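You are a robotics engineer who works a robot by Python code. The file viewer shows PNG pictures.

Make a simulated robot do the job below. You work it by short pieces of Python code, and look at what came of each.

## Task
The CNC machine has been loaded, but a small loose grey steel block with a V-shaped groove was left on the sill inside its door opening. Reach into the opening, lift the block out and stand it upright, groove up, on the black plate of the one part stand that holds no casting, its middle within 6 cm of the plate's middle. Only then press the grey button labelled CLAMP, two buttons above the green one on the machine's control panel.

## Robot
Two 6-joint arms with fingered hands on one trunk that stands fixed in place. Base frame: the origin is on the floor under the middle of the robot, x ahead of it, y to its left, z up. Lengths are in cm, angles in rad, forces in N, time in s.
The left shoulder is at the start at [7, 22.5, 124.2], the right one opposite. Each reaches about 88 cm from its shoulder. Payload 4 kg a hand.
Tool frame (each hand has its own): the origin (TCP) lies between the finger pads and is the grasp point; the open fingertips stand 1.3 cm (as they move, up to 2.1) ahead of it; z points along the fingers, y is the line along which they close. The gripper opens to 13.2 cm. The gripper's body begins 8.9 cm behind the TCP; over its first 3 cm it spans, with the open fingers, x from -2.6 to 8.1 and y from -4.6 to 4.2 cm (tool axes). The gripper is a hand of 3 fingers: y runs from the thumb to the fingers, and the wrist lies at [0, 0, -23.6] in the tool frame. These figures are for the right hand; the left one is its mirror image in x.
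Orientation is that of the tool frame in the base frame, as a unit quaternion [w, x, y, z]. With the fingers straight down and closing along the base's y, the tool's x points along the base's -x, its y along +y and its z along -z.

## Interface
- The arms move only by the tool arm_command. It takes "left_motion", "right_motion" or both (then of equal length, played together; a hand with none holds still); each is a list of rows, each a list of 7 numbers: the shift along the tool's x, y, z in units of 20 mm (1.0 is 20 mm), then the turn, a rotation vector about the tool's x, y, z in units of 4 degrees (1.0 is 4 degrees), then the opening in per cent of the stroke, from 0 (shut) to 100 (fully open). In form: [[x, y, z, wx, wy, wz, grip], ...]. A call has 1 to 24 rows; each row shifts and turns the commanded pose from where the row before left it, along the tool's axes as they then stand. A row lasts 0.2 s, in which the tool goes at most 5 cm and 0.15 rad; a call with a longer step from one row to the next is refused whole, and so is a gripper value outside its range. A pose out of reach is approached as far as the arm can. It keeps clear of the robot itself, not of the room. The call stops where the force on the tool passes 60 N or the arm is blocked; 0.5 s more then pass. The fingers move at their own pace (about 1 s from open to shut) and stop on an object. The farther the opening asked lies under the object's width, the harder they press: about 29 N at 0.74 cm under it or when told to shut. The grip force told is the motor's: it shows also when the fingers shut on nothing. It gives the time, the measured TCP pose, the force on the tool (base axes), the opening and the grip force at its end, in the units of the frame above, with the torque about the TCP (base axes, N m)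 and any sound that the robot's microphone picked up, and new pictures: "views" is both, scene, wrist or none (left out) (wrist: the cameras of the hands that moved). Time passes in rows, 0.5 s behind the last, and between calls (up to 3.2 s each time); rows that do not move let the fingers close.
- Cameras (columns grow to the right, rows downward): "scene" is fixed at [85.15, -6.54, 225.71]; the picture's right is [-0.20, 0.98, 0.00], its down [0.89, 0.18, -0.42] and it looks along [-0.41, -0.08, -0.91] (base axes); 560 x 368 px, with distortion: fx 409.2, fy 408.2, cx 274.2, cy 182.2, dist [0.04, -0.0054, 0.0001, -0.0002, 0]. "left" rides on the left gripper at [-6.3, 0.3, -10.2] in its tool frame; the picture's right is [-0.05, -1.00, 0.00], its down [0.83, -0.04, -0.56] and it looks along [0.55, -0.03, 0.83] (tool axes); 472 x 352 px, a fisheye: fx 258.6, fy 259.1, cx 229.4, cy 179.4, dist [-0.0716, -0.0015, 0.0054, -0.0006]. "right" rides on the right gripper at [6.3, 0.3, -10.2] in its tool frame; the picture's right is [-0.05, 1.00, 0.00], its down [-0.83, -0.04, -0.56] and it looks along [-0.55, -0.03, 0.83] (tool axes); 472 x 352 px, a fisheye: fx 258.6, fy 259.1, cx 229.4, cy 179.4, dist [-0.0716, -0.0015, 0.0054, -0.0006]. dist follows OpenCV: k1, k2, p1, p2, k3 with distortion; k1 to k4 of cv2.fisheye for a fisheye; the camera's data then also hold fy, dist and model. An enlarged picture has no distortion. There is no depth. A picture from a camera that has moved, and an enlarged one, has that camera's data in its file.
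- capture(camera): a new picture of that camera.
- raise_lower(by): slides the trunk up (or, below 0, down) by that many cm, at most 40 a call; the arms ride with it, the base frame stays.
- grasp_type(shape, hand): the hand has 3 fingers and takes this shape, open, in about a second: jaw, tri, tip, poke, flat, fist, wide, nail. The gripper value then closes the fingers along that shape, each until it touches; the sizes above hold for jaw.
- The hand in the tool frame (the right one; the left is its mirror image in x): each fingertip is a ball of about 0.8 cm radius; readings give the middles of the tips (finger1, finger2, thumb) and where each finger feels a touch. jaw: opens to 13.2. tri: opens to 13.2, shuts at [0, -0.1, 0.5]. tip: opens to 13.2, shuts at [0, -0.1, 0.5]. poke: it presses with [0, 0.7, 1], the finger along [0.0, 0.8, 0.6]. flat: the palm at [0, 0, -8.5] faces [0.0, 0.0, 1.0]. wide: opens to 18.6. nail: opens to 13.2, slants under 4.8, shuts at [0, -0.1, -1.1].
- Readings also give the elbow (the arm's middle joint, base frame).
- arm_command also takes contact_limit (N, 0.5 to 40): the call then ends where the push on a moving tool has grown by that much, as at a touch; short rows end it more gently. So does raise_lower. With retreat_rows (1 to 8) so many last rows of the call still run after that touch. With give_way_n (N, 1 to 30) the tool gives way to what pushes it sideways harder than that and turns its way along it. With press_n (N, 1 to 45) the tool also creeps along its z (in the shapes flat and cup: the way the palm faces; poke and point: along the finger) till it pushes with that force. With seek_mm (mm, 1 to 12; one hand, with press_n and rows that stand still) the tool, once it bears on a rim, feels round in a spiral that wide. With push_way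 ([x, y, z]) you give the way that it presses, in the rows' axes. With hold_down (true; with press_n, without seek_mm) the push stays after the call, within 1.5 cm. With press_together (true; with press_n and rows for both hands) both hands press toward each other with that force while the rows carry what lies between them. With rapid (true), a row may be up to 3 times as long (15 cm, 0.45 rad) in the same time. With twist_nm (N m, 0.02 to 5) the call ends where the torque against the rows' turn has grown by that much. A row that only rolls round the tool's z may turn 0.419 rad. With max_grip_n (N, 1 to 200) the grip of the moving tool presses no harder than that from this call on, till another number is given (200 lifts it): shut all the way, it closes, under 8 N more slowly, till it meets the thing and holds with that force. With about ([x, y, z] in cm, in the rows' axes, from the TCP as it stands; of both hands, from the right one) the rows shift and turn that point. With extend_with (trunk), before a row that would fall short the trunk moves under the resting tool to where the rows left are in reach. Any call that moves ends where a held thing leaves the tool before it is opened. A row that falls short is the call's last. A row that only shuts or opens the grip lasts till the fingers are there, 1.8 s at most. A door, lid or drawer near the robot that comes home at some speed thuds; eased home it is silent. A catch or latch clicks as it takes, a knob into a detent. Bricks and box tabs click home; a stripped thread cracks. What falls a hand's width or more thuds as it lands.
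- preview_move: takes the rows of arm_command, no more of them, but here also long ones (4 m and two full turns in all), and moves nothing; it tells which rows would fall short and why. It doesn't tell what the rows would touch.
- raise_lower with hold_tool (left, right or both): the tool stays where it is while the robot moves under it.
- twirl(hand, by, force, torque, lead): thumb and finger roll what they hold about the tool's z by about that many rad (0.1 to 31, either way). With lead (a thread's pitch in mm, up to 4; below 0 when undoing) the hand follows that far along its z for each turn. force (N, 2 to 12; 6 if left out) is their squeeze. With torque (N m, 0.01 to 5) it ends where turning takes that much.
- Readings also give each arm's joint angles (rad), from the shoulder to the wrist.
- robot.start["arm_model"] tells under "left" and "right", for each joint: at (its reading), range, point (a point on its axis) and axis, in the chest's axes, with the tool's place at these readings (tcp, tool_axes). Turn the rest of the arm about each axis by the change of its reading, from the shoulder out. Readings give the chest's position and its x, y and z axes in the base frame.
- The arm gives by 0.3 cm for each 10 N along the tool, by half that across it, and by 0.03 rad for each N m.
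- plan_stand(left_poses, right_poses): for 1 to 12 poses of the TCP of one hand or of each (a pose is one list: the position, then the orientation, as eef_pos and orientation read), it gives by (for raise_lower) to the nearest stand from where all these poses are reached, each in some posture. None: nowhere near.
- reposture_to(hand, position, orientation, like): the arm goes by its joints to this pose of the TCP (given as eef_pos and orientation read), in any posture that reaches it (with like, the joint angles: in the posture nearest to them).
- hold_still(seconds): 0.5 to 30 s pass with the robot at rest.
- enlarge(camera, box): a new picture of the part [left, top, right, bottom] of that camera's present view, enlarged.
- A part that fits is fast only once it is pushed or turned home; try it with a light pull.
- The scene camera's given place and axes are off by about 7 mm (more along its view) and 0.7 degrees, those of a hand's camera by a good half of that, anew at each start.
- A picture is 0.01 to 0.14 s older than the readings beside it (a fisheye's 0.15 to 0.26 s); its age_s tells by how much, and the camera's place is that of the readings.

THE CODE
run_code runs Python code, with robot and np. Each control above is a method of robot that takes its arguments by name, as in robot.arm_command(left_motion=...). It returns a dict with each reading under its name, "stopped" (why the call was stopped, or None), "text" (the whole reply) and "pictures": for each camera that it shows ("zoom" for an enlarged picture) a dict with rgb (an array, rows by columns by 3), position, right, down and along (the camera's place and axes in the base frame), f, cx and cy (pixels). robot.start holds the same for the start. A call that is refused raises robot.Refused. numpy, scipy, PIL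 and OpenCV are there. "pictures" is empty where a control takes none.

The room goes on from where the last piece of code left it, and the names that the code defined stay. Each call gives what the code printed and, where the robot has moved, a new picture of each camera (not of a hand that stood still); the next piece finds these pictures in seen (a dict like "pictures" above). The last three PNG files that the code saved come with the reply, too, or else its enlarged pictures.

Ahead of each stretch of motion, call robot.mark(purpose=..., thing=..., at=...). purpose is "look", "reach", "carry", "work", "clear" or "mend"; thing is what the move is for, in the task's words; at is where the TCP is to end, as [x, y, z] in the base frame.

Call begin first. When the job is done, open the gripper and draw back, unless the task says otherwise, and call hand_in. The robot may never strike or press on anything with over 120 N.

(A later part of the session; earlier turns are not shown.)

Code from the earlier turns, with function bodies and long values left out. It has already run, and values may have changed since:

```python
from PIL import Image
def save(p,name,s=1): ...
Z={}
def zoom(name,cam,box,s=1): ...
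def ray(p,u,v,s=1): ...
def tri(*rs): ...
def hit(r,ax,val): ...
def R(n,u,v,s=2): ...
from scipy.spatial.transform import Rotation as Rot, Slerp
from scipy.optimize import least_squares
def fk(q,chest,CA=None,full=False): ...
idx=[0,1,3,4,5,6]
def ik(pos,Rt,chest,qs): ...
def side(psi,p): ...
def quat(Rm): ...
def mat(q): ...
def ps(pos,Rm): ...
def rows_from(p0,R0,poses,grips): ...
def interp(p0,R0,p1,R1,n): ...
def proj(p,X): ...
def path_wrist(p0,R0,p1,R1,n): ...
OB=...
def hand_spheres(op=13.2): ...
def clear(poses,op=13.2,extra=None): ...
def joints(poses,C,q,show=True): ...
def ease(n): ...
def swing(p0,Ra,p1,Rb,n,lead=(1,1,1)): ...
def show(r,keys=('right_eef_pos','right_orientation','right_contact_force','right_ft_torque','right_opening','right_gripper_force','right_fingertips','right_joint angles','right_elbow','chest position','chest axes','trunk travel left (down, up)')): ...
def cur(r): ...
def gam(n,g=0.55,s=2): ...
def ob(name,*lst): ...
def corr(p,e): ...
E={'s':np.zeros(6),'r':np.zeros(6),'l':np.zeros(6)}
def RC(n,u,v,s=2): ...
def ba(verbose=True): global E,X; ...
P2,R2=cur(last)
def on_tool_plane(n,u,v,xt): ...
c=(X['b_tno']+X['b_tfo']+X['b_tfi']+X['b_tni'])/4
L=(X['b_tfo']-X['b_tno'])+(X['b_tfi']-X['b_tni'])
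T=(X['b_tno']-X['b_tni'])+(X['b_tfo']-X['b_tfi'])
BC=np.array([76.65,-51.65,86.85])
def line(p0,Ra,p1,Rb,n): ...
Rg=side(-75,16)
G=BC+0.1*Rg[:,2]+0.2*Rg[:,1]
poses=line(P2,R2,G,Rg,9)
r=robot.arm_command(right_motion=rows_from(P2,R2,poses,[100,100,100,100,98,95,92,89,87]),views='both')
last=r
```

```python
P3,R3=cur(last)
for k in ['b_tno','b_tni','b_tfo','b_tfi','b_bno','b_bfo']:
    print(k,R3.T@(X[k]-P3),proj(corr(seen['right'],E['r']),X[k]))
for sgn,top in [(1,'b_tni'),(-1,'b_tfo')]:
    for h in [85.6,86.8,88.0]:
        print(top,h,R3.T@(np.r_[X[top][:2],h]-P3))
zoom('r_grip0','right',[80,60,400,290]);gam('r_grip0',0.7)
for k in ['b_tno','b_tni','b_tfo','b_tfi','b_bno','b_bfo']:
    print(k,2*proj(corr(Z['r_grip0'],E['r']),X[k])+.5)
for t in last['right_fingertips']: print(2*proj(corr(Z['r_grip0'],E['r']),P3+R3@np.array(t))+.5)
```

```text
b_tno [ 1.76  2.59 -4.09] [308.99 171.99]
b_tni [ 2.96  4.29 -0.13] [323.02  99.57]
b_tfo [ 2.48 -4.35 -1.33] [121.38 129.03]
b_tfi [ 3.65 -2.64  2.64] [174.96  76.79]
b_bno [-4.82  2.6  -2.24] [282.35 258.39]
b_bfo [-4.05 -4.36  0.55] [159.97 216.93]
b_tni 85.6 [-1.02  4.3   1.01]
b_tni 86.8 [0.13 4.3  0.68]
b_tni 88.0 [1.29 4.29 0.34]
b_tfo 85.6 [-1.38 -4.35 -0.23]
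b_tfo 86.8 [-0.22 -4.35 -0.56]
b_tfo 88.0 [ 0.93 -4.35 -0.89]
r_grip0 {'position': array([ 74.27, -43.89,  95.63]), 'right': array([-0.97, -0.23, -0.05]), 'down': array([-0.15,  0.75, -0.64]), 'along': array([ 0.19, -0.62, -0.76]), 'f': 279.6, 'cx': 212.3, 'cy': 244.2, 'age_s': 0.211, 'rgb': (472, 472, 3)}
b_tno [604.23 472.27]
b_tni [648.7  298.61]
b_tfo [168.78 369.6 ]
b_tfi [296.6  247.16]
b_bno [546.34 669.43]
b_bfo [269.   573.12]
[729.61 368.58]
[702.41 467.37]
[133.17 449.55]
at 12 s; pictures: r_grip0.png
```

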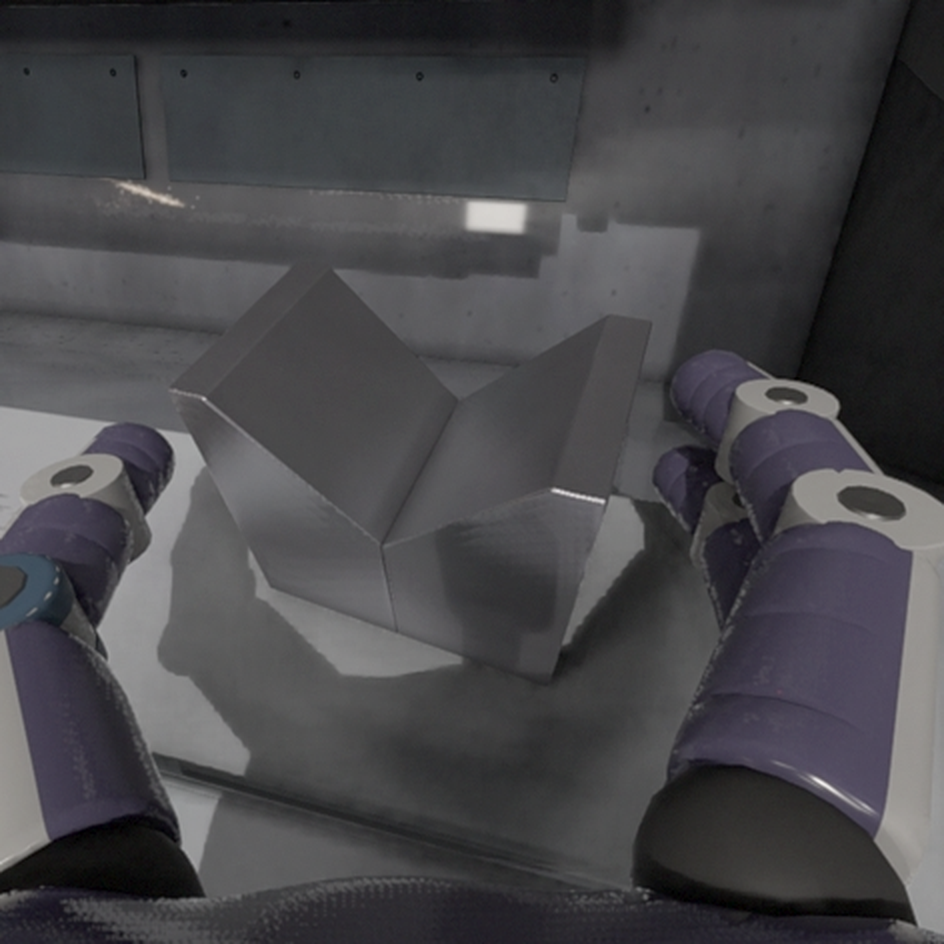

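```python
ob('b_tno',('r_grip0',605,500));ob('b_groove',('r_grip0',382,545));ob('b_tfo',('r_grip0',171,389))
ob('b_bno',('r_grip0',551,684));ob('b_bfo',('r_grip0',271,586));ob('b_tfi',('r_grip0',299,263));ob('b_tni',('r_grip0',652,321))
ba()
for k in ['b_tno','b_tni','b_tfo','b_tfi','b_bno','b_bfo']:
    print(k,R3.T@(X[k]-P3))
for t in last['right_fingertips']: print(2*proj(corr(Z['r_grip0'],E['r']),P3+R3@np.array(t))+.5, 2*proj(Z['r_grip0'],P3+R3@np.array(t))+.5)
```

```text
s [-0.71  0.18  0.08] [ 0.1  -0.08 -0.11]
r [ 0.05  0.27 -0.27] [-0.21  0.16 -0.17]
l [-0.05 -0.23 -0.63] [-0.05 -0.33 -0.2 ]
b_tno [ 73.09 -48.62  89.86] [0.02, 0.05, 0.07, 0.05, 0.14]
b_groove [ 76.73 -49.11  86.98] [0.08, 0.1, 0.02, 0.07, 0.1]
b_tfo [ 80.43 -49.72  89.75] [0.03, 0.09, 0.05, 0.12, 0.15]
b_bno [ 73.05 -48.58  83.16] [0.04, 0.05, 0.04, 0.07, 0.01]
b_bfo [ 80.43 -49.68  83.09] [0.08, 0.04, 0.04, 0.1, 0.11]
b_tfi [ 79.81 -54.14  89.74] [0.02, 0.06, 0.16, 0.16]
b_tni [ 72.45 -53.03  89.85] [0.02, 0.12, 0.08, 0.19]
hole1 [ 70.22 -41.98  81.72] [0.11, 0.05, 0.05, 0.16, 0.22]
p_fr [ 58.68 -30.99  70.18] [0.04, 0.07, 0.08, 0.08, 0.03]
p_fl [58.62  0.77 70.47] [0.08, 0.13, 0.05, 0.09, 0.08]
p_nl [44.72  0.6  70.74] [0.08, 0.04, 0.07, 0.08, 0.02]
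h_nr [ 48.17 -17.61  70.48] [0.04, 0.06, 0.05, 0.02, 0.05]
h_nl [ 48.14 -10.65  70.47] [0.04, 0.02, 0.01, 0.01, 0.03]
h_fr [ 55.16 -17.61  70.44] [0.02, 0.04, 0.01, 0.02, 0.01]
h_fl [ 55.15 -10.63  70.51] [0.04, 0.07, 0.02, 0.03, 0.04]
pin [ 56.98 -22.65  81.54] [0.07, 0.05, 0.09, 0.06, 0.03]
tall_ni [ 44.79 -27.66  85.39] [0.05, 0.02, 0.07, 0.07, 0.06]
tall_fo [ 50.16 -29.34  85.16] [0.01, 0.07, 0.0, 0.01, 0.09]
lowV_nr [47.46 -6.69 75.93] [0.05, 0.06, 0.02, 0.03, 0.03]
tray_fr [ 69.05 -38.05  70.23] [0.09, 0.09, 0.03, 0.13, 0.03]
tray_nr [ 34.78 -38.34  70.02] [0.04, 0.06, 0.04]
tray_nl [34.87 10.91 42.52] [0.05, 0.04, 0.08]
pan_bn [ 44.77 -44.9  107.3 ] [0.08, 0.0, 0.09]
pan_screw [ 45.54 -44.6  108.39] [0.01, 0.04, 0.05]
pan_bf [ 54.04 -44.77 107.56] [0.0, 0.0]
nozzle [ 41.74 -42.22  99.85] [0.03, 0.05, 0.02]
b_tno [ 1.85  2.67 -4.45]
b_tni [ 2.97  4.38 -0.48]
b_tfo [ 2.53 -4.17 -1.65]
b_tfi [ 3.66 -2.48  2.32]
b_bno [-4.61  2.7  -2.65]
b_bfo [-3.88 -4.17  0.15]
[724.9  374.47] [735.72 386.07]
[698.11 472.61] [707.86 485.41]
[128.67 455.25] [126.25 469.94]
at 12 s; pictures: none, as the robot has not moved
```

```python
BM={'tno':[-3.75,2.25,6.75],'tni':[-3.75,-2.25,6.75],'tfo':[3.75,2.25,6.75],'tfi':[3.75,-2.25,6.75],'bno':[-3.75,2.25,0],'bfo':[3.75,2.25,0],'groove':[0,2.25,3.75],'groove_i':[0,-2.25,3.75],'bmid':[0,2.25,0]}
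def pnp(n,uv,e,x0):
    p=corr(Z[n],e)
    def f(x):
        Rb=Rot.from_rotvec(x[3:]).as_matrix()
        return np.concatenate([2*proj(p,x[:3]+Rb@np.array(BM[k]))+.5-np.array(v) for k,v in uv.items()])
    s=least_squares(f,x0);return s.x,np.abs(s.fun).max()
uv0={'tno':(605,500),'groove':(382,545),'tfo':(171,389),'bno':(551,684),'bfo':(271,586),'tfi':(299,263),'tni':(652,321),'groove_i':(457,401),'bmid':(396,631)}
uv3={'tno':(698,400),'groove':(421,573),'tfo':(125,314),'bno':(687,856),'bfo':(228,752),'tfi':(292,171),'tni':(806,233),'groove_i':(546,413),'bmid':(446,801)}
for n,uv in [('r_grip0',uv0),('r_block3',uv3)]:
  for e in [np.zeros(6),E['r']]:
    x,err=pnp(n,uv,e,np.r_[76.6,-51.6,83,0,0,-.14]);Rb=Rot.from_rotvec(x[3:]).as_matrix()
    print(n,x[:3],np.degrees(x[3:]),round(err,1),'finger edge',R3.T@(x[:3]+Rb@[-3.75,-2.25,3.8]-P3),'thumb edge',R3.T@(x[:3]+Rb@[3.75,2.25,3.8]-P3))
```

```text
r_grip0 [ 76.64 -51.88  82.77] [-0.    0.06 -8.47] 3.2 finger edge [-0.03  4.37  0.94] thumb edge [-0.39 -4.29 -0.26]
r_grip0 [ 76.44 -51.48  82.76] [ 0.12  0.35 -8.43] 3.2 finger edge [-0.13  4.44  0.54] thumb edge [-0.52 -4.22 -0.66]
r_block3 [ 76.69 -52.03  83.1 ] [-0.17 -0.   -8.7 ] 4.9 finger edge [0.33 4.36 0.97] thumb edge [-0.02 -4.3  -0.2 ]
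r_block3 [ 76.49 -51.62  83.05] [-0.04  0.28 -8.66] 4.9 finger edge [0.18 4.43 0.57] thumb edge [-0.2  -4.23 -0.6 ]
at 12 s; pictures: none, as the robot has not moved
```

```python
r=robot.arm_command(right_motion=[[0,0,0,0,0,0,72],[0,0,0,0,0,0,0],[0,0,0,0,0,0,0]],views='both');show(r);last=r
zoom('r_grip1','right',[80,60,400,290]);gam('r_grip1',0.7)
zoom('s_hand5','scene',[115,280,205,345],2)
```

```text
stopped None
time_s: 13.7
right_eef_pos: [76.64, -51.8, 86.78]
right_orientation: [0.369, 0.632, -0.491, 0.472]
right_contact_force: [0.1, -1.9, 0.5]
right_mean force: [-0.41, -0.79, -0.07]
right_ft_torque: [0.03, 0.22, -0.06]
right_opening: 7.68
right_gripper_force: 29.1
right_shape: jaw
right_fingertips: [[1.17, 4.82, 0.44], [-1.21, 4.9, 0.45], [-0.07, -4.36, 0.38]]
right_touch: [[1.08, 4.48, 0.07], [-1.12, 4.42, 0.64], [0.0, -4.11, -1.17]]
right_joint angles: [1.754, 0.119, 0.0, 0.574, -1.456, -1.141, -2.815]
right_elbow: [38.72, -26.07, 104.28]
right joints allow a turn about the tool's z of: [6.109, 0.0]
trunk travel left (down, up): [-54.5, 29.5]
chest position: [2.06, 0.04, 101.37]
chest axes: [[0.9998, 0.0, -0.0192], [0.0, 1.0, 0.0005], [0.0192, -0.0005, 0.9998]]
r_grip1 {'position': array([ 74.35, -43.98,  95.79]), 'right': array([-0.97, -0.23, -0.05]), 'down': array([-0.15,  0.75, -0.64]), 'along': array([ 0.18, -0.62, -0.77]), 'f': 279.6, 'cx': 212.3, 'cy': 244.2, 'age_s': 0.215, 'rgb': (472, 472, 3)}
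s_hand5 {'position': array([ 85.15,  -6.54, 225.71]), 'right': array([-0.2 ,  0.98,  0.  ]), 'down': array([ 0.89,  0.18, -0.42]), 'along': array([-0.41, -0.08, -0.91]), 'f': 2331.6, 'cx': 925.2, 'cy': -554.0, 'age_s': 0.034, 'rgb': (369, 560, 3)}
at 14 s; pictures: scene, right, r_grip1.png, s_hand5.png
```

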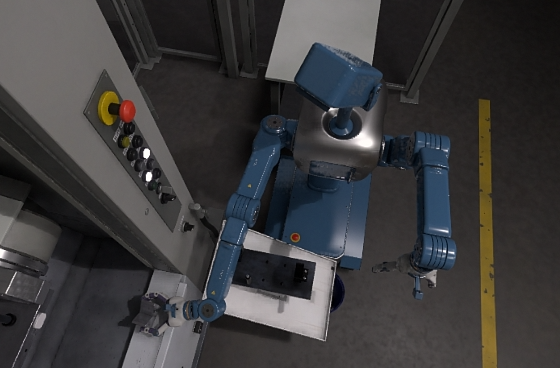

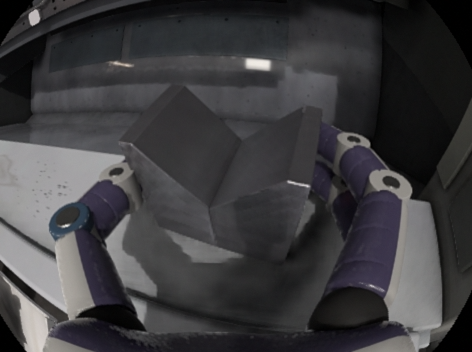

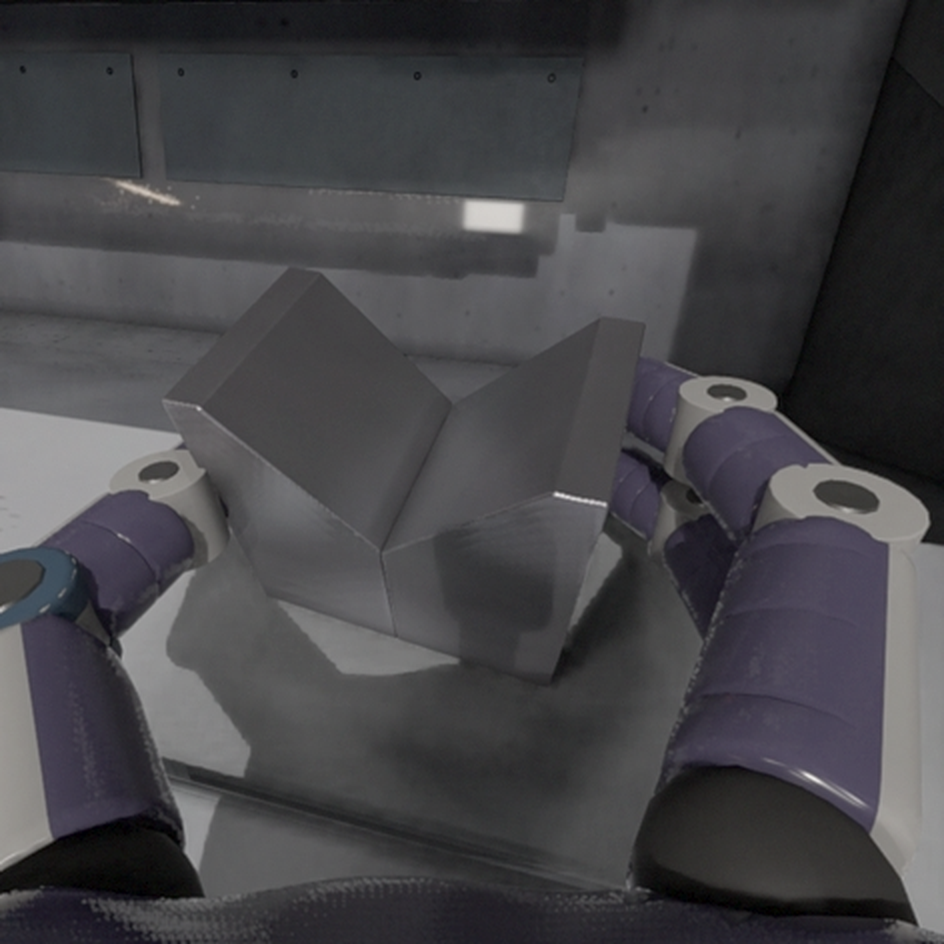

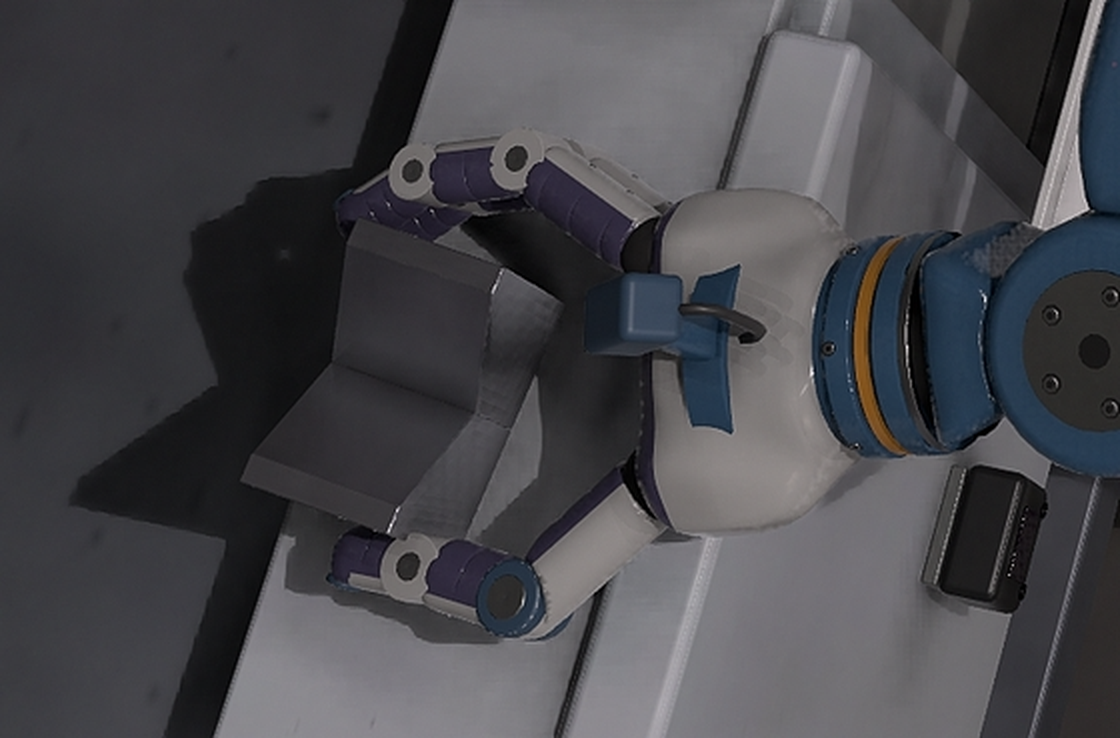

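```python
robot.mark(purpose='carry',thing='grey steel block with a V-shaped groove',at=[51.3,-17,74.4])
r=robot.raise_lower(by=1.5);show(r);last=r
zoom('r_grip2','right',[80,60,400,290]);gam('r_grip2',0.7)
```

```text
stopped None
time_s: 14.6
right_eef_pos: [76.77, -51.88, 87.99]
right_orientation: [0.369, 0.632, -0.491, 0.472]
right_contact_force: [0.3, -0.1, -14.2]
right_ft_torque: [-0.03, -0.01, 0.04]
right_opening: 7.42
right_gripper_force: 28.1
right_shape: jaw
right_fingertips: [[1.17, 4.82, 0.44], [-1.21, 4.9, 0.45], [0.06, -4.3, 0.26]]
right_touch: [[1.08, 4.51, 0.1], [-1.12, 4.5, 0.68], [0.01, -4.19, -1.5]]
right_joint angles: [1.772, 0.12, 0.0, 0.6, -1.464, -1.138, -2.801]
right_elbow: [39.21, -26.47, 105.76]
trunk travel left (down, up): [-56.0, 28.0]
chest position: [2.23, -0.14, 102.35]
chest axes: [[0.9998, 0.0, -0.0216], [0.0, 1.0, 0.0014], [0.0216, -0.0014, 0.9998]]
r_grip2 {'position': array([ 74.55, -44.13,  96.99]), 'right': array([-0.97, -0.23, -0.05]), 'down': array([-0.15,  0.75, -0.64]), 'along': array([ 0.19, -0.62, -0.76]), 'f': 279.6, 'cx': 212.3, 'cy': 244.2, 'age_s': 0.213, 'rgb': (472, 472, 3)}
at 15 s; pictures: scene, right, left, r_grip2.png
```

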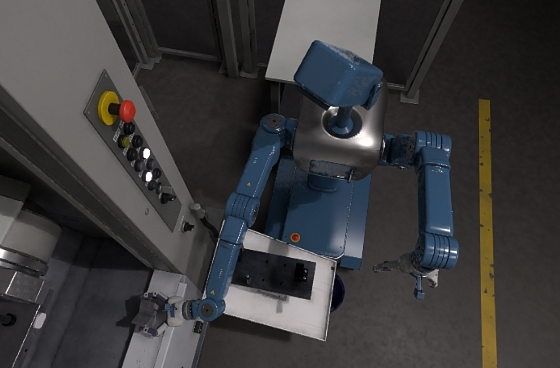

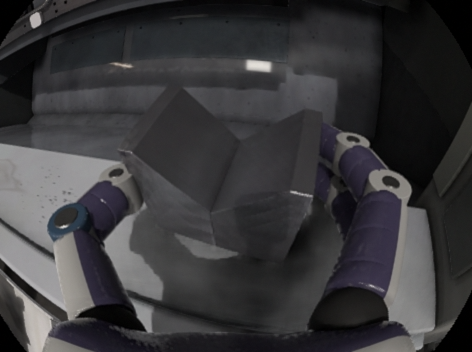

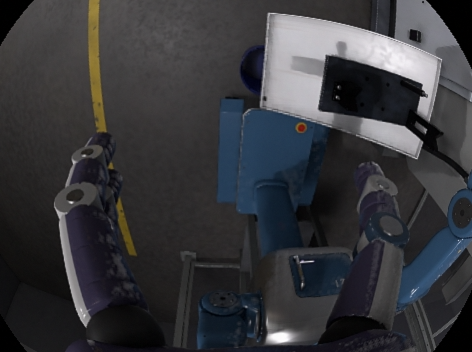

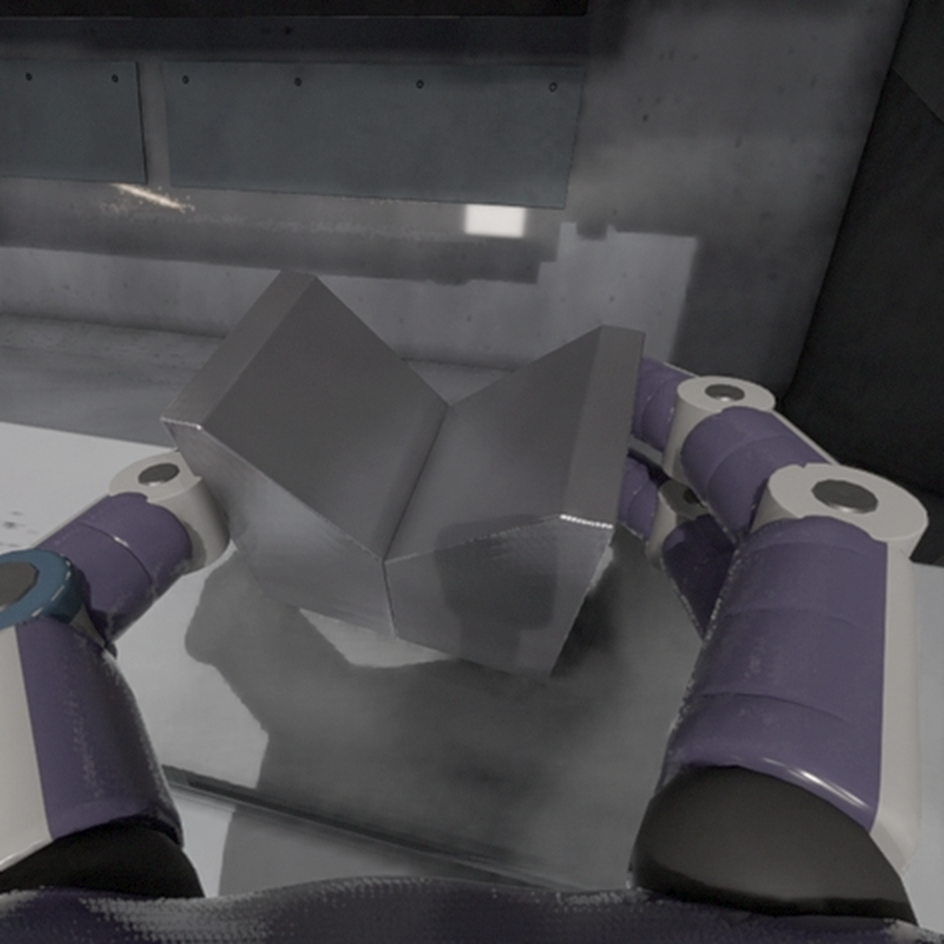

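```python
P4,R4=cur(last)
uv1={'tno':(604,502),'groove':(383,553),'tfo':(165,402),'bno':(553,683),'tfi':(290,267),'tni':(644,322),'groove_i':(451,405),'bmid':(396,636)}
uv2={'tno':(612,526),'groove':(386,562),'tfo':(163,419),'bno':(551,674),'tfi':(282,270),'tni':(645,334),'groove_i':(448,407),'bmid':(394,633)}
for n,uv in [('r_grip1',uv1),('r_grip2',uv2)]:
    x,err=pnp(n,uv,E['r'],np.r_[76.6,-51.6,83,0,0,-.14]);Rb=Rot.from_rotvec(x[3:]).as_matrix()
    print(n,x[:3],np.degrees(x[3:]),round(err,1),'up',Rb[:,2])
zoom('r_grip3','right',[80,60,400,290]);gam('r_grip3',0.7)
a=np.asarray(Z['r_grip2']['rgb']).astype(float).mean(2);b=np.asarray(Z['r_grip3']['rgb']).astype(float).mean(2)
Image.fromarray(np.clip(128+4*(a-b),0,255).astype(np.uint8)).resize((944,944)).save('diff.png')
Cm=np.array(last['chest position'])+[2.3,0,-1]
for dz in [10,13,16,20]:
  for PLy in [-16.5,-17.5]:
    for psi in [-3,-7,-11]:
        Rp=side(psi,16);PL=np.array([51.5,PLy,74.4]);qq,e=ik(PL,Rp,Cm+[0,0,dz],np.array([1.6,0,0,2.2,-2.6,-1.5,-1.7]))
        q2,e2=ik(PL+[0,0,5],Rp,Cm+[0,0,dz],qq)
        print(dz,PLy,psi,qq[idx],round(e,2),q2[idx],round(e2,2))
```

```text
r_grip1 [ 76.5  -51.51  82.85] [-0.25  0.74 -6.8 ] 3.5 up [0.01 0.   1.  ]
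r_grip2 [ 76.94 -51.82  83.96] [-3.38 -1.85 -4.47] 5.4 up [-0.03  0.06  1.  ]
r_grip3 {'position': array([ 74.55, -44.13,  96.99]), 'right': array([-0.97, -0.23, -0.05]), 'down': array([-0.15,  0.75, -0.64]), 'along': array([ 0.19, -0.62, -0.76]), 'f': 279.6, 'cx': 212.3, 'cy': 244.2, 'age_s': 0.213, 'rgb': (472, 472, 3)}
10 -16.5 -3 [ 1.65 -0.4   2.1  -2.71 -1.7  -1.35] 0.0 [ 1.79 -0.4   2.25 -2.78 -1.71 -1.31] 1.08
10 -16.5 -7 [ 1.64 -0.4   2.08 -2.68 -1.69 -1.33] 0.95 [ 1.78 -0.4   2.23 -2.74 -1.7  -1.29] 2.05
10 -16.5 -11 [ 1.62 -0.4   2.06 -2.64 -1.69 -1.32] 1.9 [ 1.77 -0.4   2.22 -2.7  -1.7  -1.27] 3.03
10 -17.5 -3 [ 1.64 -0.35  2.11 -2.76 -1.72 -1.37] 0.0 [ 1.8  -0.4   2.26 -2.76 -1.7  -1.3 ] 0.46
10 -17.5 -7 [ 1.64 -0.4   2.09 -2.66 -1.68 -1.33] 0.34 [ 1.79 -0.4   2.24 -2.72 -1.69 -1.28] 1.43
10 -17.5 -11 [ 1.63 -0.4   2.07 -2.62 -1.68 -1.31] 1.28 [ 1.78 -0.4   2.23 -2.69 -1.69 -1.27] 2.4
13 -16.5 -3 [ 1.55 -0.35  2.   -2.75 -1.71 -1.4 ] 0.0 [ 1.7  -0.4   2.16 -2.74 -1.7  -1.33] 0.45
13 -16.5 -7 [ 1.55 -0.4   1.99 -2.64 -1.68 -1.36] 0.19 [ 1.69 -0.4   2.14 -2.7  -1.7  -1.31] 1.42
13 -16.5 -11 [ 1.54 -0.4   1.97 -2.6  -1.67 -1.35] 1.11 [ 1.68 -0.4   2.13 -2.66 -1.7  -1.3 ] 2.38
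13 -17.5 -3 [ 1.55 -0.3   2.01 -2.8  -1.73 -1.42] 0.0 [ 1.71 -0.39  2.17 -2.74 -1.7  -1.33] 0.0
13 -17.5 -7 [ 1.55 -0.37  2.   -2.66 -1.69 -1.37] 0.0 [ 1.7  -0.4   2.15 -2.68 -1.69 -1.31] 0.8
13 -17.5 -11 [ 1.55 -0.4   1.98 -2.58 -1.66 -1.34] 0.5 [ 1.69 -0.4   2.14 -2.65 -1.68 -1.29] 1.75
16 -16.5 -3 [ 1.46 -0.3   1.9  -2.79 -1.72 -1.45] 0.0 [ 1.61 -0.38  2.07 -2.73 -1.7  -1.37] 0.0
16 -16.5 -7 [ 1.46 -0.36  1.89 -2.67 -1.68 -1.41] 0.0 [ 1.61 -0.4   2.05 -2.66 -1.69 -1.34] 0.7
16 -16.5 -11 [ 1.46 -0.4   1.86 -2.57 -1.65 -1.39] 0.25 [ 1.59 -0.4   2.03 -2.63 -1.69 -1.33] 1.65
16 -17.5 -3 [ 1.45 -0.26  1.91 -2.83 -1.73 -1.46] 0.0 [ 1.61 -0.33  2.08 -2.77 -1.73 -1.39] 0.0
16 -17.5 -7 [ 1.46 -0.32  1.89 -2.7  -1.7  -1.42] 0.0 [ 1.62 -0.4   2.06 -2.65 -1.68 -1.34] 0.09
16 -17.5 -11 [ 1.47 -0.38  1.88 -2.58 -1.65 -1.39] 0.0 [ 1.6  -0.4   2.04 -2.61 -1.67 -1.32] 1.03
20 -16.5 -3 [ 1.34 -0.25  1.75 -2.84 -1.7  -1.5 ] 0.0 [ 1.49 -0.31  1.94 -2.78 -1.72 -1.44] 0.0
20 -16.5 -7 [ 1.34 -0.3   1.74 -2.72 -1.67 -1.47] 0.0 [ 1.49 -0.38  1.92 -2.65 -1.68 -1.4 ] 0.0
20 -16.5 -11 [ 1.34 -0.35  1.72 -2.61 -1.64 -1.45] 0.0 [ 1.49 -0.4   1.9  -2.58 -1.66 -1.38] 0.55
20 -17.5 -3 [ 1.33 -0.22  1.76 -2.86 -1.71 -1.51] 0.09 [ 1.48 -0.27  1.94 -2.82 -1.73 -1.45] 0.0
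20 -17.5 -7 [ 1.34 -0.27  1.74 -2.75 -1.69 -1.48] 0.0 [ 1.49 -0.34  1.93 -2.69 -1.69 -1.4 ] 0.0
20 -17.5 -11 [ 1.34 -0.32  1.73 -2.64 -1.65 -1.45] 0.0 [ 1.5  -0.4   1.91 -2.57 -1.65 -1.37] 0.0
at 15 s; pictures: r_grip3.png, diff.png
```

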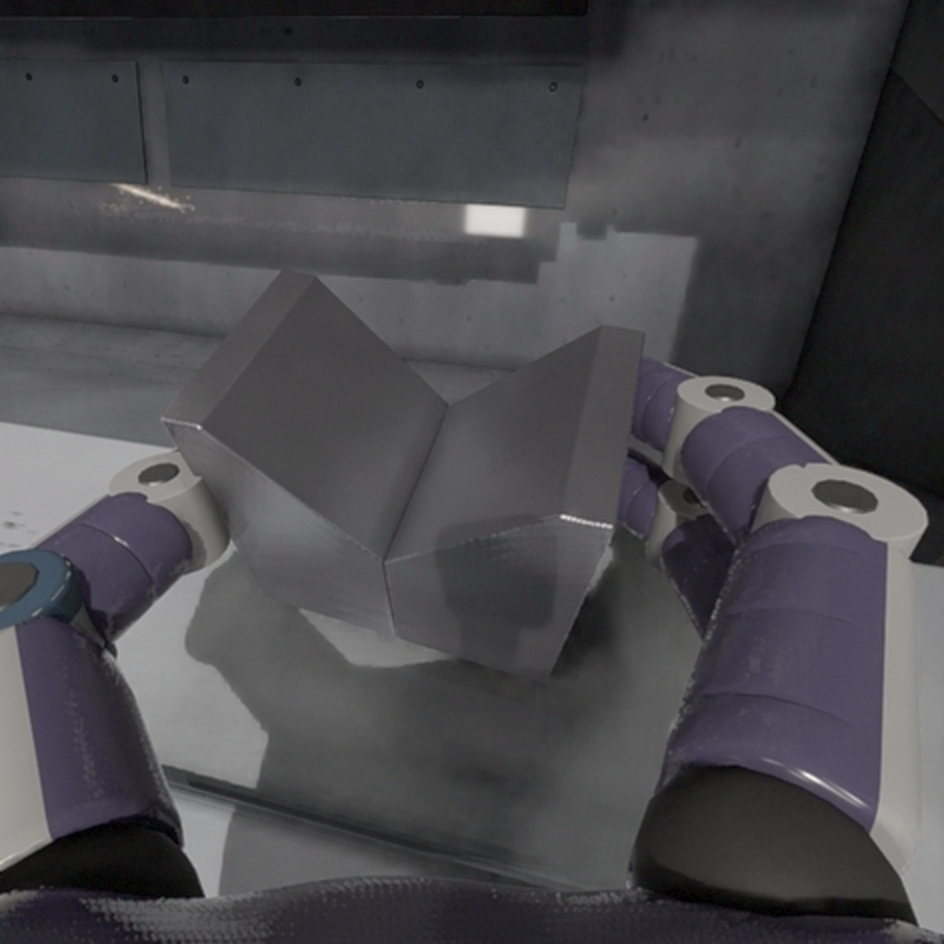

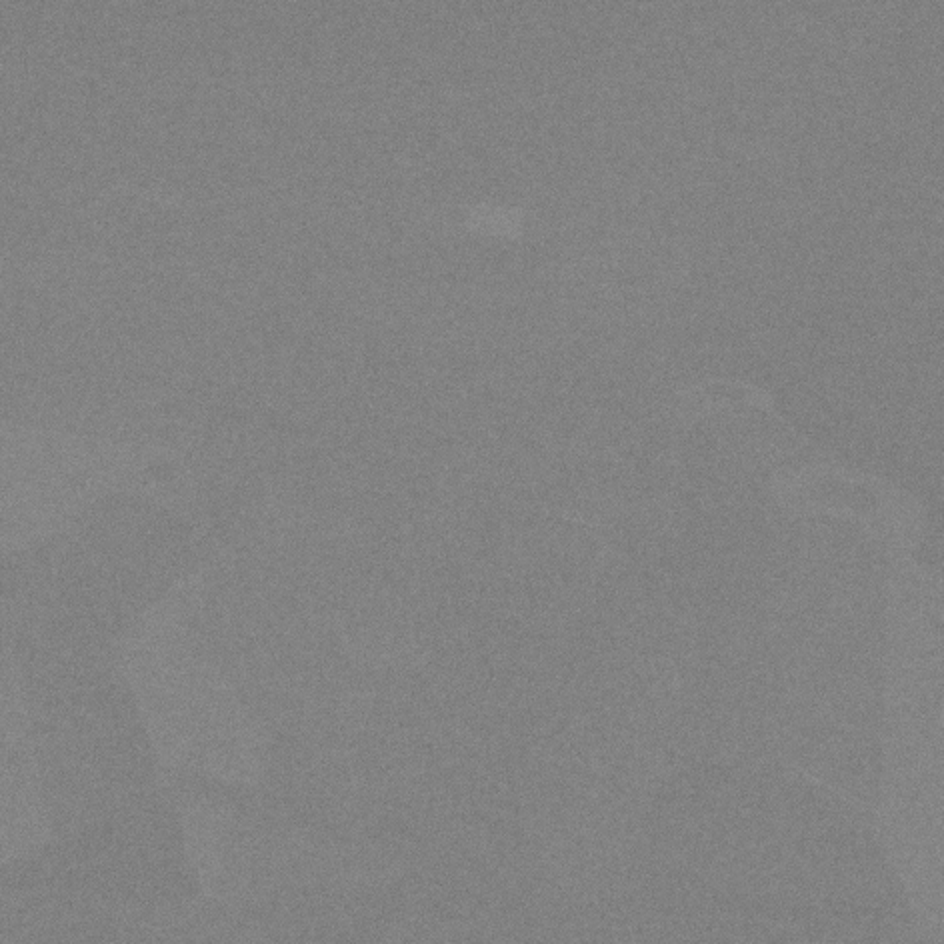

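```python
from scipy.interpolate import PchipInterpolator, CubicSpline
x,err=pnp('r_grip2',uv2,E['r'],np.r_[76.6,-51.6,83,0,0,-.14]);Rb=Rot.from_rotvec(x[3:]).as_matrix()
BT=(R4.T@(x[:3]-P4),R4.T@Rb)   # block in tool frame
def blk_spheres():
    return np.array([np.r_[BT[0]+BT[1]@np.array([a,b,c]),0.05] for a in np.linspace(-3.75,3.75,5) for b in [-2.25,0,2.25] for c in [0,3.4,6.75]])
def hand_spheres(op=13.2):
    S=[];ty=op/2+0.8
    for x,sg in [(1.2,1),(-1.2,1),(0,-1)]:
        pip=max(5.6,min(6.2,ty));dip=0.5*(pip+ty)+0.3
        for a,b in [((3.2,-8.5),(pip,-4.8)),((pip,-4.8),(dip,-1.6)),((dip,-1.6),(ty,0.5))]:
            for t in np.linspace(0,1,4): S.append([x,sg*(a[0]+(b[0]-a[0])*t),a[1]+(b[1]-a[1])*t,1.1])
    for y in [-2,0,2]:
        for z in [-11,-13]: S.append([0,y,z,3])
    S+=[[0,0,-17,3.5],[0,0,-20,4.0],[0,0,-23.6,5.2],[6.6,0,-10.6,1.8],[-3.8,0,-10.5,1.5]]
    return np.array(S)
OB.update({'sill':([61.7,-55,0],[200,-42,82.9]),'tall':([44.7,-29.6,60],[50.3,-27.6,85.4]),
'pin':([56.0,-23.7,60],[58.0,-21.7,81.6]),'lowV':([47.3,-6.9,60],[53.6,-1.5,76]),'tray':([34,-38.5,0],[69,1,70.4])})
def spline(W,n,tt=None):
    W=np.array(W,float)  # x,y,z,psi,pitch
    d=np.r_[0,np.cumsum(np.linalg.norm(np.diff(W[:,:3],axis=0),axis=1)+0.15*np.abs(np.diff(W[:,3])))];d/=d[-1]
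    f=PchipInterpolator(d,W);t=np.arange(1,n+1)/n;t=0.3*t+0.7*(3*t*t-2*t**3) if tt is None else tt
    return [(v[:3],side(v[3],v[4])) for v in f(np.minimum(t,1))]
out=spline([[*P4,-75,16],[76,-49.3,89.3,-74,16],[72.5,-39.5,90,-66,16],[66,-31,90,-45,16]],15)
print(clear(out,8,blk_spheres()));q=joints(out,Cm,np.array(last['right_joint angles']))
for dz in [8,15,22]: q,e=ik(*out[-1],Cm+[0.4*dz/22,0,dz],q);print(dz,q[idx],e)
down=spline([[66,-31,90,-45,16],[57,-22,88.8,-17,16],[52,-17.6,86,-5,16],[51.4,-17.2,81,-5,16],[51.4,-17.2,75.5,-7,16]],18)
print(clear(down,8,blk_spheres()));q=joints(down,Cm+[0.4,0,22],q)
print(robot.preview_move(right_motion=rows_from(P4,R4,out,[0]*15))['text'])
```

```text
{'pillar': (5.3, 6), 'sill': (1.1, 0), 'tall': (7.6, 14), 'pin': (6.1, 14)}
0 [ 76.58 -51.2   88.42] [ 1.82  0.11  0.7  -1.49 -1.13 -2.76] 0.0
1 [ 76.26 -50.15  89.03] [ 1.86  0.1   0.77 -1.5  -1.14 -2.73] 0.0
2 [ 75.83 -48.75  89.38] [ 1.91  0.08  0.86 -1.51 -1.14 -2.69] 0.0
3 [ 75.29 -47.02  89.59] [ 1.95  0.05  0.95 -1.52 -1.14 -2.64] 0.0
4 [ 74.66 -45.03  89.77] [ 2.    0.02  1.04 -1.53 -1.14 -2.59] 0.0
5 [ 73.93 -42.9   89.91] [ 2.05 -0.02  1.14 -1.54 -1.13 -2.53] 0.0
6 [ 73.11 -40.81  89.98] [ 2.1  -0.06  1.24 -1.55 -1.12 -2.48] 0.0
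7 [ 72.19 -38.92  90.  ] [ 2.15 -0.1   1.34 -1.56 -1.09 -2.42] 0.0
8 [ 71.18 -37.17  90.  ] [ 2.2  -0.14  1.44 -1.59 -1.06 -2.35] 0.0
9 [ 70.12 -35.57  90.  ] [ 2.25 -0.18  1.55 -1.63 -1.02 -2.28] 0.0
10 [ 69.05 -34.18  90.  ] [ 2.3  -0.22  1.65 -1.68 -0.97 -2.2 ] 0.0
11 [ 68.05 -33.01  90.  ] [ 2.34 -0.26  1.74 -1.74 -0.93 -2.12] 0.0
12 [ 67.16 -32.08  90.  ] [ 2.38 -0.29  1.82 -1.8  -0.9  -2.05] 0.0
13 [ 66.46 -31.41  90.  ] [ 2.41 -0.31  1.88 -1.86 -0.88 -1.99] 0.0
14 [ 66. -31.  90.] [ 2.42 -0.32  1.91 -1.9  -0.87 -1.94] 0.0
8 [ 2.2  -0.3   1.85 -1.99 -0.99 -1.8 ] 2.8092441134938083e-06
15 [ 1.99 -0.26  1.74 -2.04 -1.08 -1.74] 1.9969450704214003e-06
22 [ 1.78 -0.22  1.59 -2.08 -1.15 -1.72] 2.0431012533093557e-06
{'sill': (8.4, 0), 'tray': (0.7, 17), 'tall': (2.6, 9), 'pin': (2.4, 9), 'lowV': (3.2, 17)}
0 [ 65.57 -30.53  90.  ] [ 1.79 -0.23  1.62 -2.11 -1.16 -1.69] 0.0
1 [ 64.91 -29.83  89.98] [ 1.8  -0.24  1.67 -2.16 -1.18 -1.65] 0.0
2 [ 64.05 -28.93  89.93] [ 1.81 -0.26  1.73 -2.21 -1.2  -1.59] 0.0
3 [ 63.03 -27.87  89.84] [ 1.81 -0.28  1.79 -2.27 -1.23 -1.54] 0.0
4 [ 61.85 -26.68  89.7 ] [ 1.82 -0.3   1.85 -2.34 -1.27 -1.49] 0.0
5 [ 60.56 -25.4   89.51] [ 1.81 -0.31  1.91 -2.4  -1.32 -1.44] 0.0
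6 [ 59.17 -24.05  89.26] [ 1.8  -0.33  1.96 -2.46 -1.38 -1.4 ] 0.0
7 [ 57.71 -22.66  88.96] [ 1.79 -0.35  2.01 -2.52 -1.44 -1.36] 0.0
8 [ 56.14 -21.21  88.58] [ 1.76 -0.37  2.06 -2.57 -1.51 -1.34] 0.0
9 [ 54.3  -19.55  87.92] [ 1.72 -0.38  2.09 -2.64 -1.59 -1.33] 0.0
10 [ 52.72 -18.18  86.96] [ 1.67 -0.38  2.1  -2.69 -1.67 -1.34] 0.0
11 [ 51.91 -17.54  85.72] [ 1.62 -0.37  2.08 -2.7  -1.7  -1.35] 0.0
12 [ 51.54 -17.29  83.36] [ 1.55 -0.35  2.01 -2.72 -1.72 -1.39] 0.0
13 [ 51.4  -17.2   80.92] [ 1.47 -0.31  1.93 -2.74 -1.72 -1.42] 0.0
14 [ 51.4  -17.2   79.03] [ 1.41 -0.29  1.86 -2.76 -1.72 -1.45] 0.0
15 [ 51.4  -17.2   77.48] [ 1.36 -0.28  1.8  -2.76 -1.71 -1.46] 0.0
16 [ 51.4  -17.2   76.28] [ 1.33 -0.28  1.75 -2.75 -1.7  -1.48] 0.0
17 [ 51.4 -17.2  75.5] [ 1.3  -0.27  1.72 -2.75 -1.69 -1.48] 0.0
right hand would fall short: row 14, 15 (row 14: the arm would meet the robot's body; short by 0.5 cm and 0.017 rad; the last pose is in reach with the trunk moved by 5.0 cm; with extend_with the robot looks for a place from which the rows are in reach)
right fingertips at the last pose, as now bent (base frame): [[62.7, -35.0, 91.2], [62.2, -34.6, 88.9], [68.7, -28.1, 90.1]]
at 15 s; pictures: scene
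```

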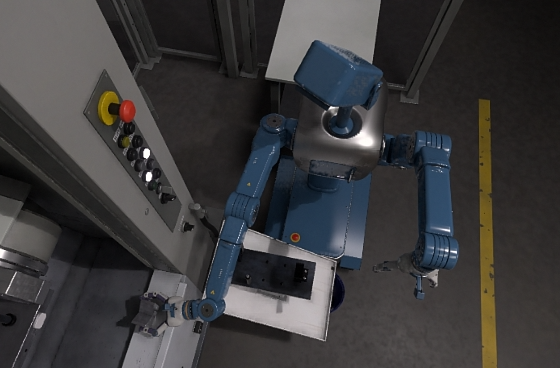

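```python
def pv(poses,p=None,Rm=None,g=0):
    if p is None: p,Rm=cur(last)
    return robot.preview_move(right_motion=rows_from(p,Rm,poses,[g]*len(poses)))['text'].split('\n')[0]
def sh(poses,dz): return [(p-[0,0,dz],r) for p,r in poses]
HP=[68.5,-35,90,-50,16]
out=spline([[*P4,-75,16],[76,-49.3,89.3,-74,16],[73,-41,90,-66,16],HP],5)
print(pv(out))
for dz in [16,22,27]:
  for y,ps1,ps2 in [(-17.2,-5,-7),(-17.5,-2,-4),(-18,-2,-5),(-18,-5,-8)]:
    down=spline([HP,[57,-23,88.8,-15,16],[52,y-.4,86,ps1,16],[51.4,y,81,ps1,16],[51.4,y,74.4,ps2,16]],14)
    print(dz,y,ps1,ps2,pv(out+sh([out[-1]]+down,dz))[:230])
```

```text
every row is in reach
16 -17.2 -5 -7 right hand would fall short: row 15 (row 15: the arm would meet the robot's body; short by 0.4 cm and 0.017 rad; another posture of the arm reaches the last pose; with extend_with the robot looks for a place from which the rows ar
16 -17.5 -2 -4 every row is in reach
16 -18 -2 -5 every row is in reach
16 -18 -5 -8 every row is in reach
22 -17.2 -5 -7 every row is in reach
22 -17.5 -2 -4 right hand would fall short: row 16, 17, 18, 19, 20 (row 16: joint 4 at its end (1 is at the shoulder); short by 2.6 cm and 0.017 rad; another posture of the arm reaches the last pose; with extend_with the robot looks for a place 
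22 -18 -2 -5 right hand would fall short: row 15, 16, 17, 18, 19, 20 (row 15: joint 4 at its end (1 is at the shoulder); short by 1.1 cm and 0.035 rad; another posture of the arm reaches the last pose; with extend_with the robot looks for a pl
22 -18 -5 -8 every row is in reach
27 -17.2 -5 -7 every row is in reach
27 -17.5 -2 -4 right hand would fall short: row 15, 16, 17, 18, 19, 20 (row 15: joint 4 at its end (1 is at the shoulder); short by 1.8 cm and 0.07 rad; another posture of the arm reaches the last pose; with extend_with the robot looks for a pla
27 -18 -2 -5 right hand would fall short: row 15, 16, 17, 18, 19, 20 (row 15: joint 4 at its end (1 is at the shoulder); short by 2.1 cm and 0.07 rad; another posture of the arm reaches the last pose; with extend_with the robot looks for a pla
27 -18 -5 -8 right hand would fall short: row 17 (row 17: joint 4 at its end (1 is at the shoulder); short by 1.3 cm and 0.017 rad; another posture of the arm reaches the last pose; with extend_with the robot looks for a place from which the r
at 15 s; pictures: scene
```

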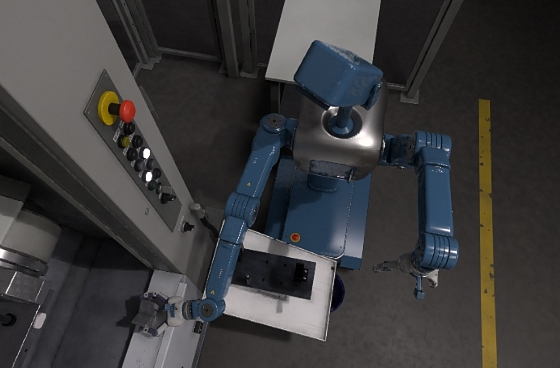

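```python
out=spline([[*P4,-75,16],[76.1,-49.5,89.3,-74,16],[73.2,-41.3,90,-66,16],HP],15)
print(clear(out,8,blk_spheres()));t=pv(out);print(t)
if t.startswith('every'):
    robot.mark(purpose='carry',thing='grey steel block with a V-shaped groove',at=[51.4,-17.3,74.4])
    r=robot.arm_command(right_motion=rows_from(P4,R4,out,[0]*15),views='both');show(r);last=r
    zoom('r_grip4','right',[80,60,400,290]);gam('r_grip4',0.7)
```

```text
{'pillar': (5.0, 8), 'sill': (1.1, 0), 'tall': (8.9, 14), 'pin': (7.3, 14)}
every row is in reach
stopped None
time_s: 18.7
right_eef_pos: [67.96, -35.03, 90.24]
right_orientation: [0.251, 0.724, -0.332, 0.55]
right_contact_force: [-0.2, 0.4, -14.5]
right_ft_torque: [-0.04, -0.05, 0.03]
right_opening: 7.4
right_gripper_force: 28.9
right_shape: jaw
right_fingertips: [[1.17, 4.82, 0.44], [-1.21, 4.8, 0.47], [0.06, -4.3, 0.26]]
right_touch: [[1.14, 4.48, 0.07], [-1.04, 4.3, 0.73], [0.06, -4.2, -1.49]]
right_joint angles: [2.361, -0.171, 0.0, 1.794, -1.915, -0.946, -2.044]
right_elbow: [31.76, -16.91, 122.83]
right joints allow a turn about the tool's z of: [5.061, -0.873]
trunk travel left (down, up): [-56.0, 28.0]
chest position: [2.21, -0.1, 102.36]
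chest axes: [[0.9998, 0.0, -0.0213], [0.0, 1.0, 0.001], [0.0213, -0.001, 0.9998]]
r_grip4 {'position': array([ 62.45, -29.06,  99.08]), 'right': array([-0.77, -0.64, -0.05]), 'down': array([-0.46,  0.6 , -0.65]), 'along': array([ 0.45, -0.47, -0.76]), 'f': 279.6, 'cx': 212.3, 'cy': 244.2, 'age_s': 0.219, 'rgb': (472, 472, 3)}
at 19 s; pictures: scene, right, r_grip4.png
```

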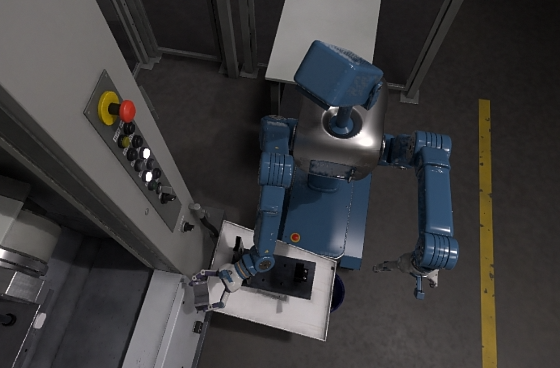

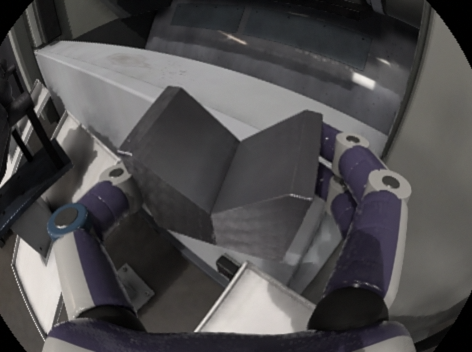

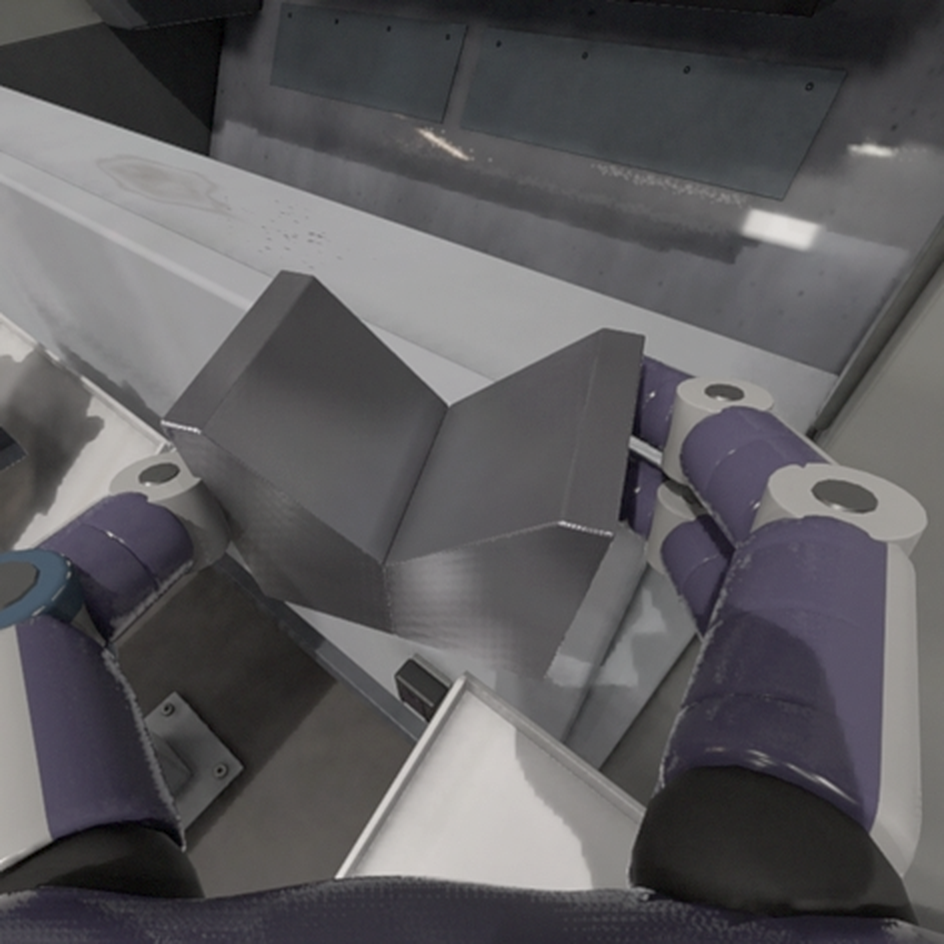

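```python
r=robot.raise_lower(by=21.5,hold_tool='right');show(r);last=r
zoom('r_grip5','right',[80,60,400,290]);gam('r_grip5',0.7)
def ang(Rm): z=Rm[:,2];return np.degrees([np.arctan2(z[1],z[0]),-np.arcsin(z[2]),np.arcsin(Rm[2,1])])
print(ang(cur(last)[1]))
```

```text
stopped None
time_s: 22.6
right_eef_pos: [68.05, -34.96, 90.29]
right_orientation: [0.25, 0.725, -0.331, 0.55]
right_contact_force: [0.6, 0.1, -14.5]
right_ft_torque: [0.0, -0.03, 0.0]
right_opening: 7.39
right_gripper_force: 29.0
right_shape: jaw
right_fingertips: [[1.17, 4.82, 0.44], [-1.21, 4.8, 0.47], [0.06, -4.3, 0.26]]
right_touch: [[1.1, 4.44, 0.13], [-1.08, 4.26, 0.56], [0.14, -4.24, -1.49]]
right_joint angles: [1.759, -0.126, 0.0, 1.464, -2.075, -1.138, -1.806]
right_elbow: [39.19, -18.58, 127.11]
trunk travel left (down, up): [-77.5, 6.5]
chest position: [2.7, -0.11, 124.16]
chest axes: [[0.9998, 0.0, -0.0213], [0.0, 1.0, 0.001], [0.0213, -0.001, 0.9998]]
r_grip5 {'position': array([ 62.42, -28.9 ,  99.08]), 'right': array([-0.76, -0.64, -0.05]), 'down': array([-0.46,  0.6 , -0.65]), 'along': array([ 0.45, -0.47, -0.76]), 'f': 279.6, 'cx': 212.3, 'cy': 244.2, 'age_s': 0.229, 'rgb': (472, 472, 3)}
[-48.98  15.67  -0.09]
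at 23 s; pictures: scene, left, r_grip5.png
```

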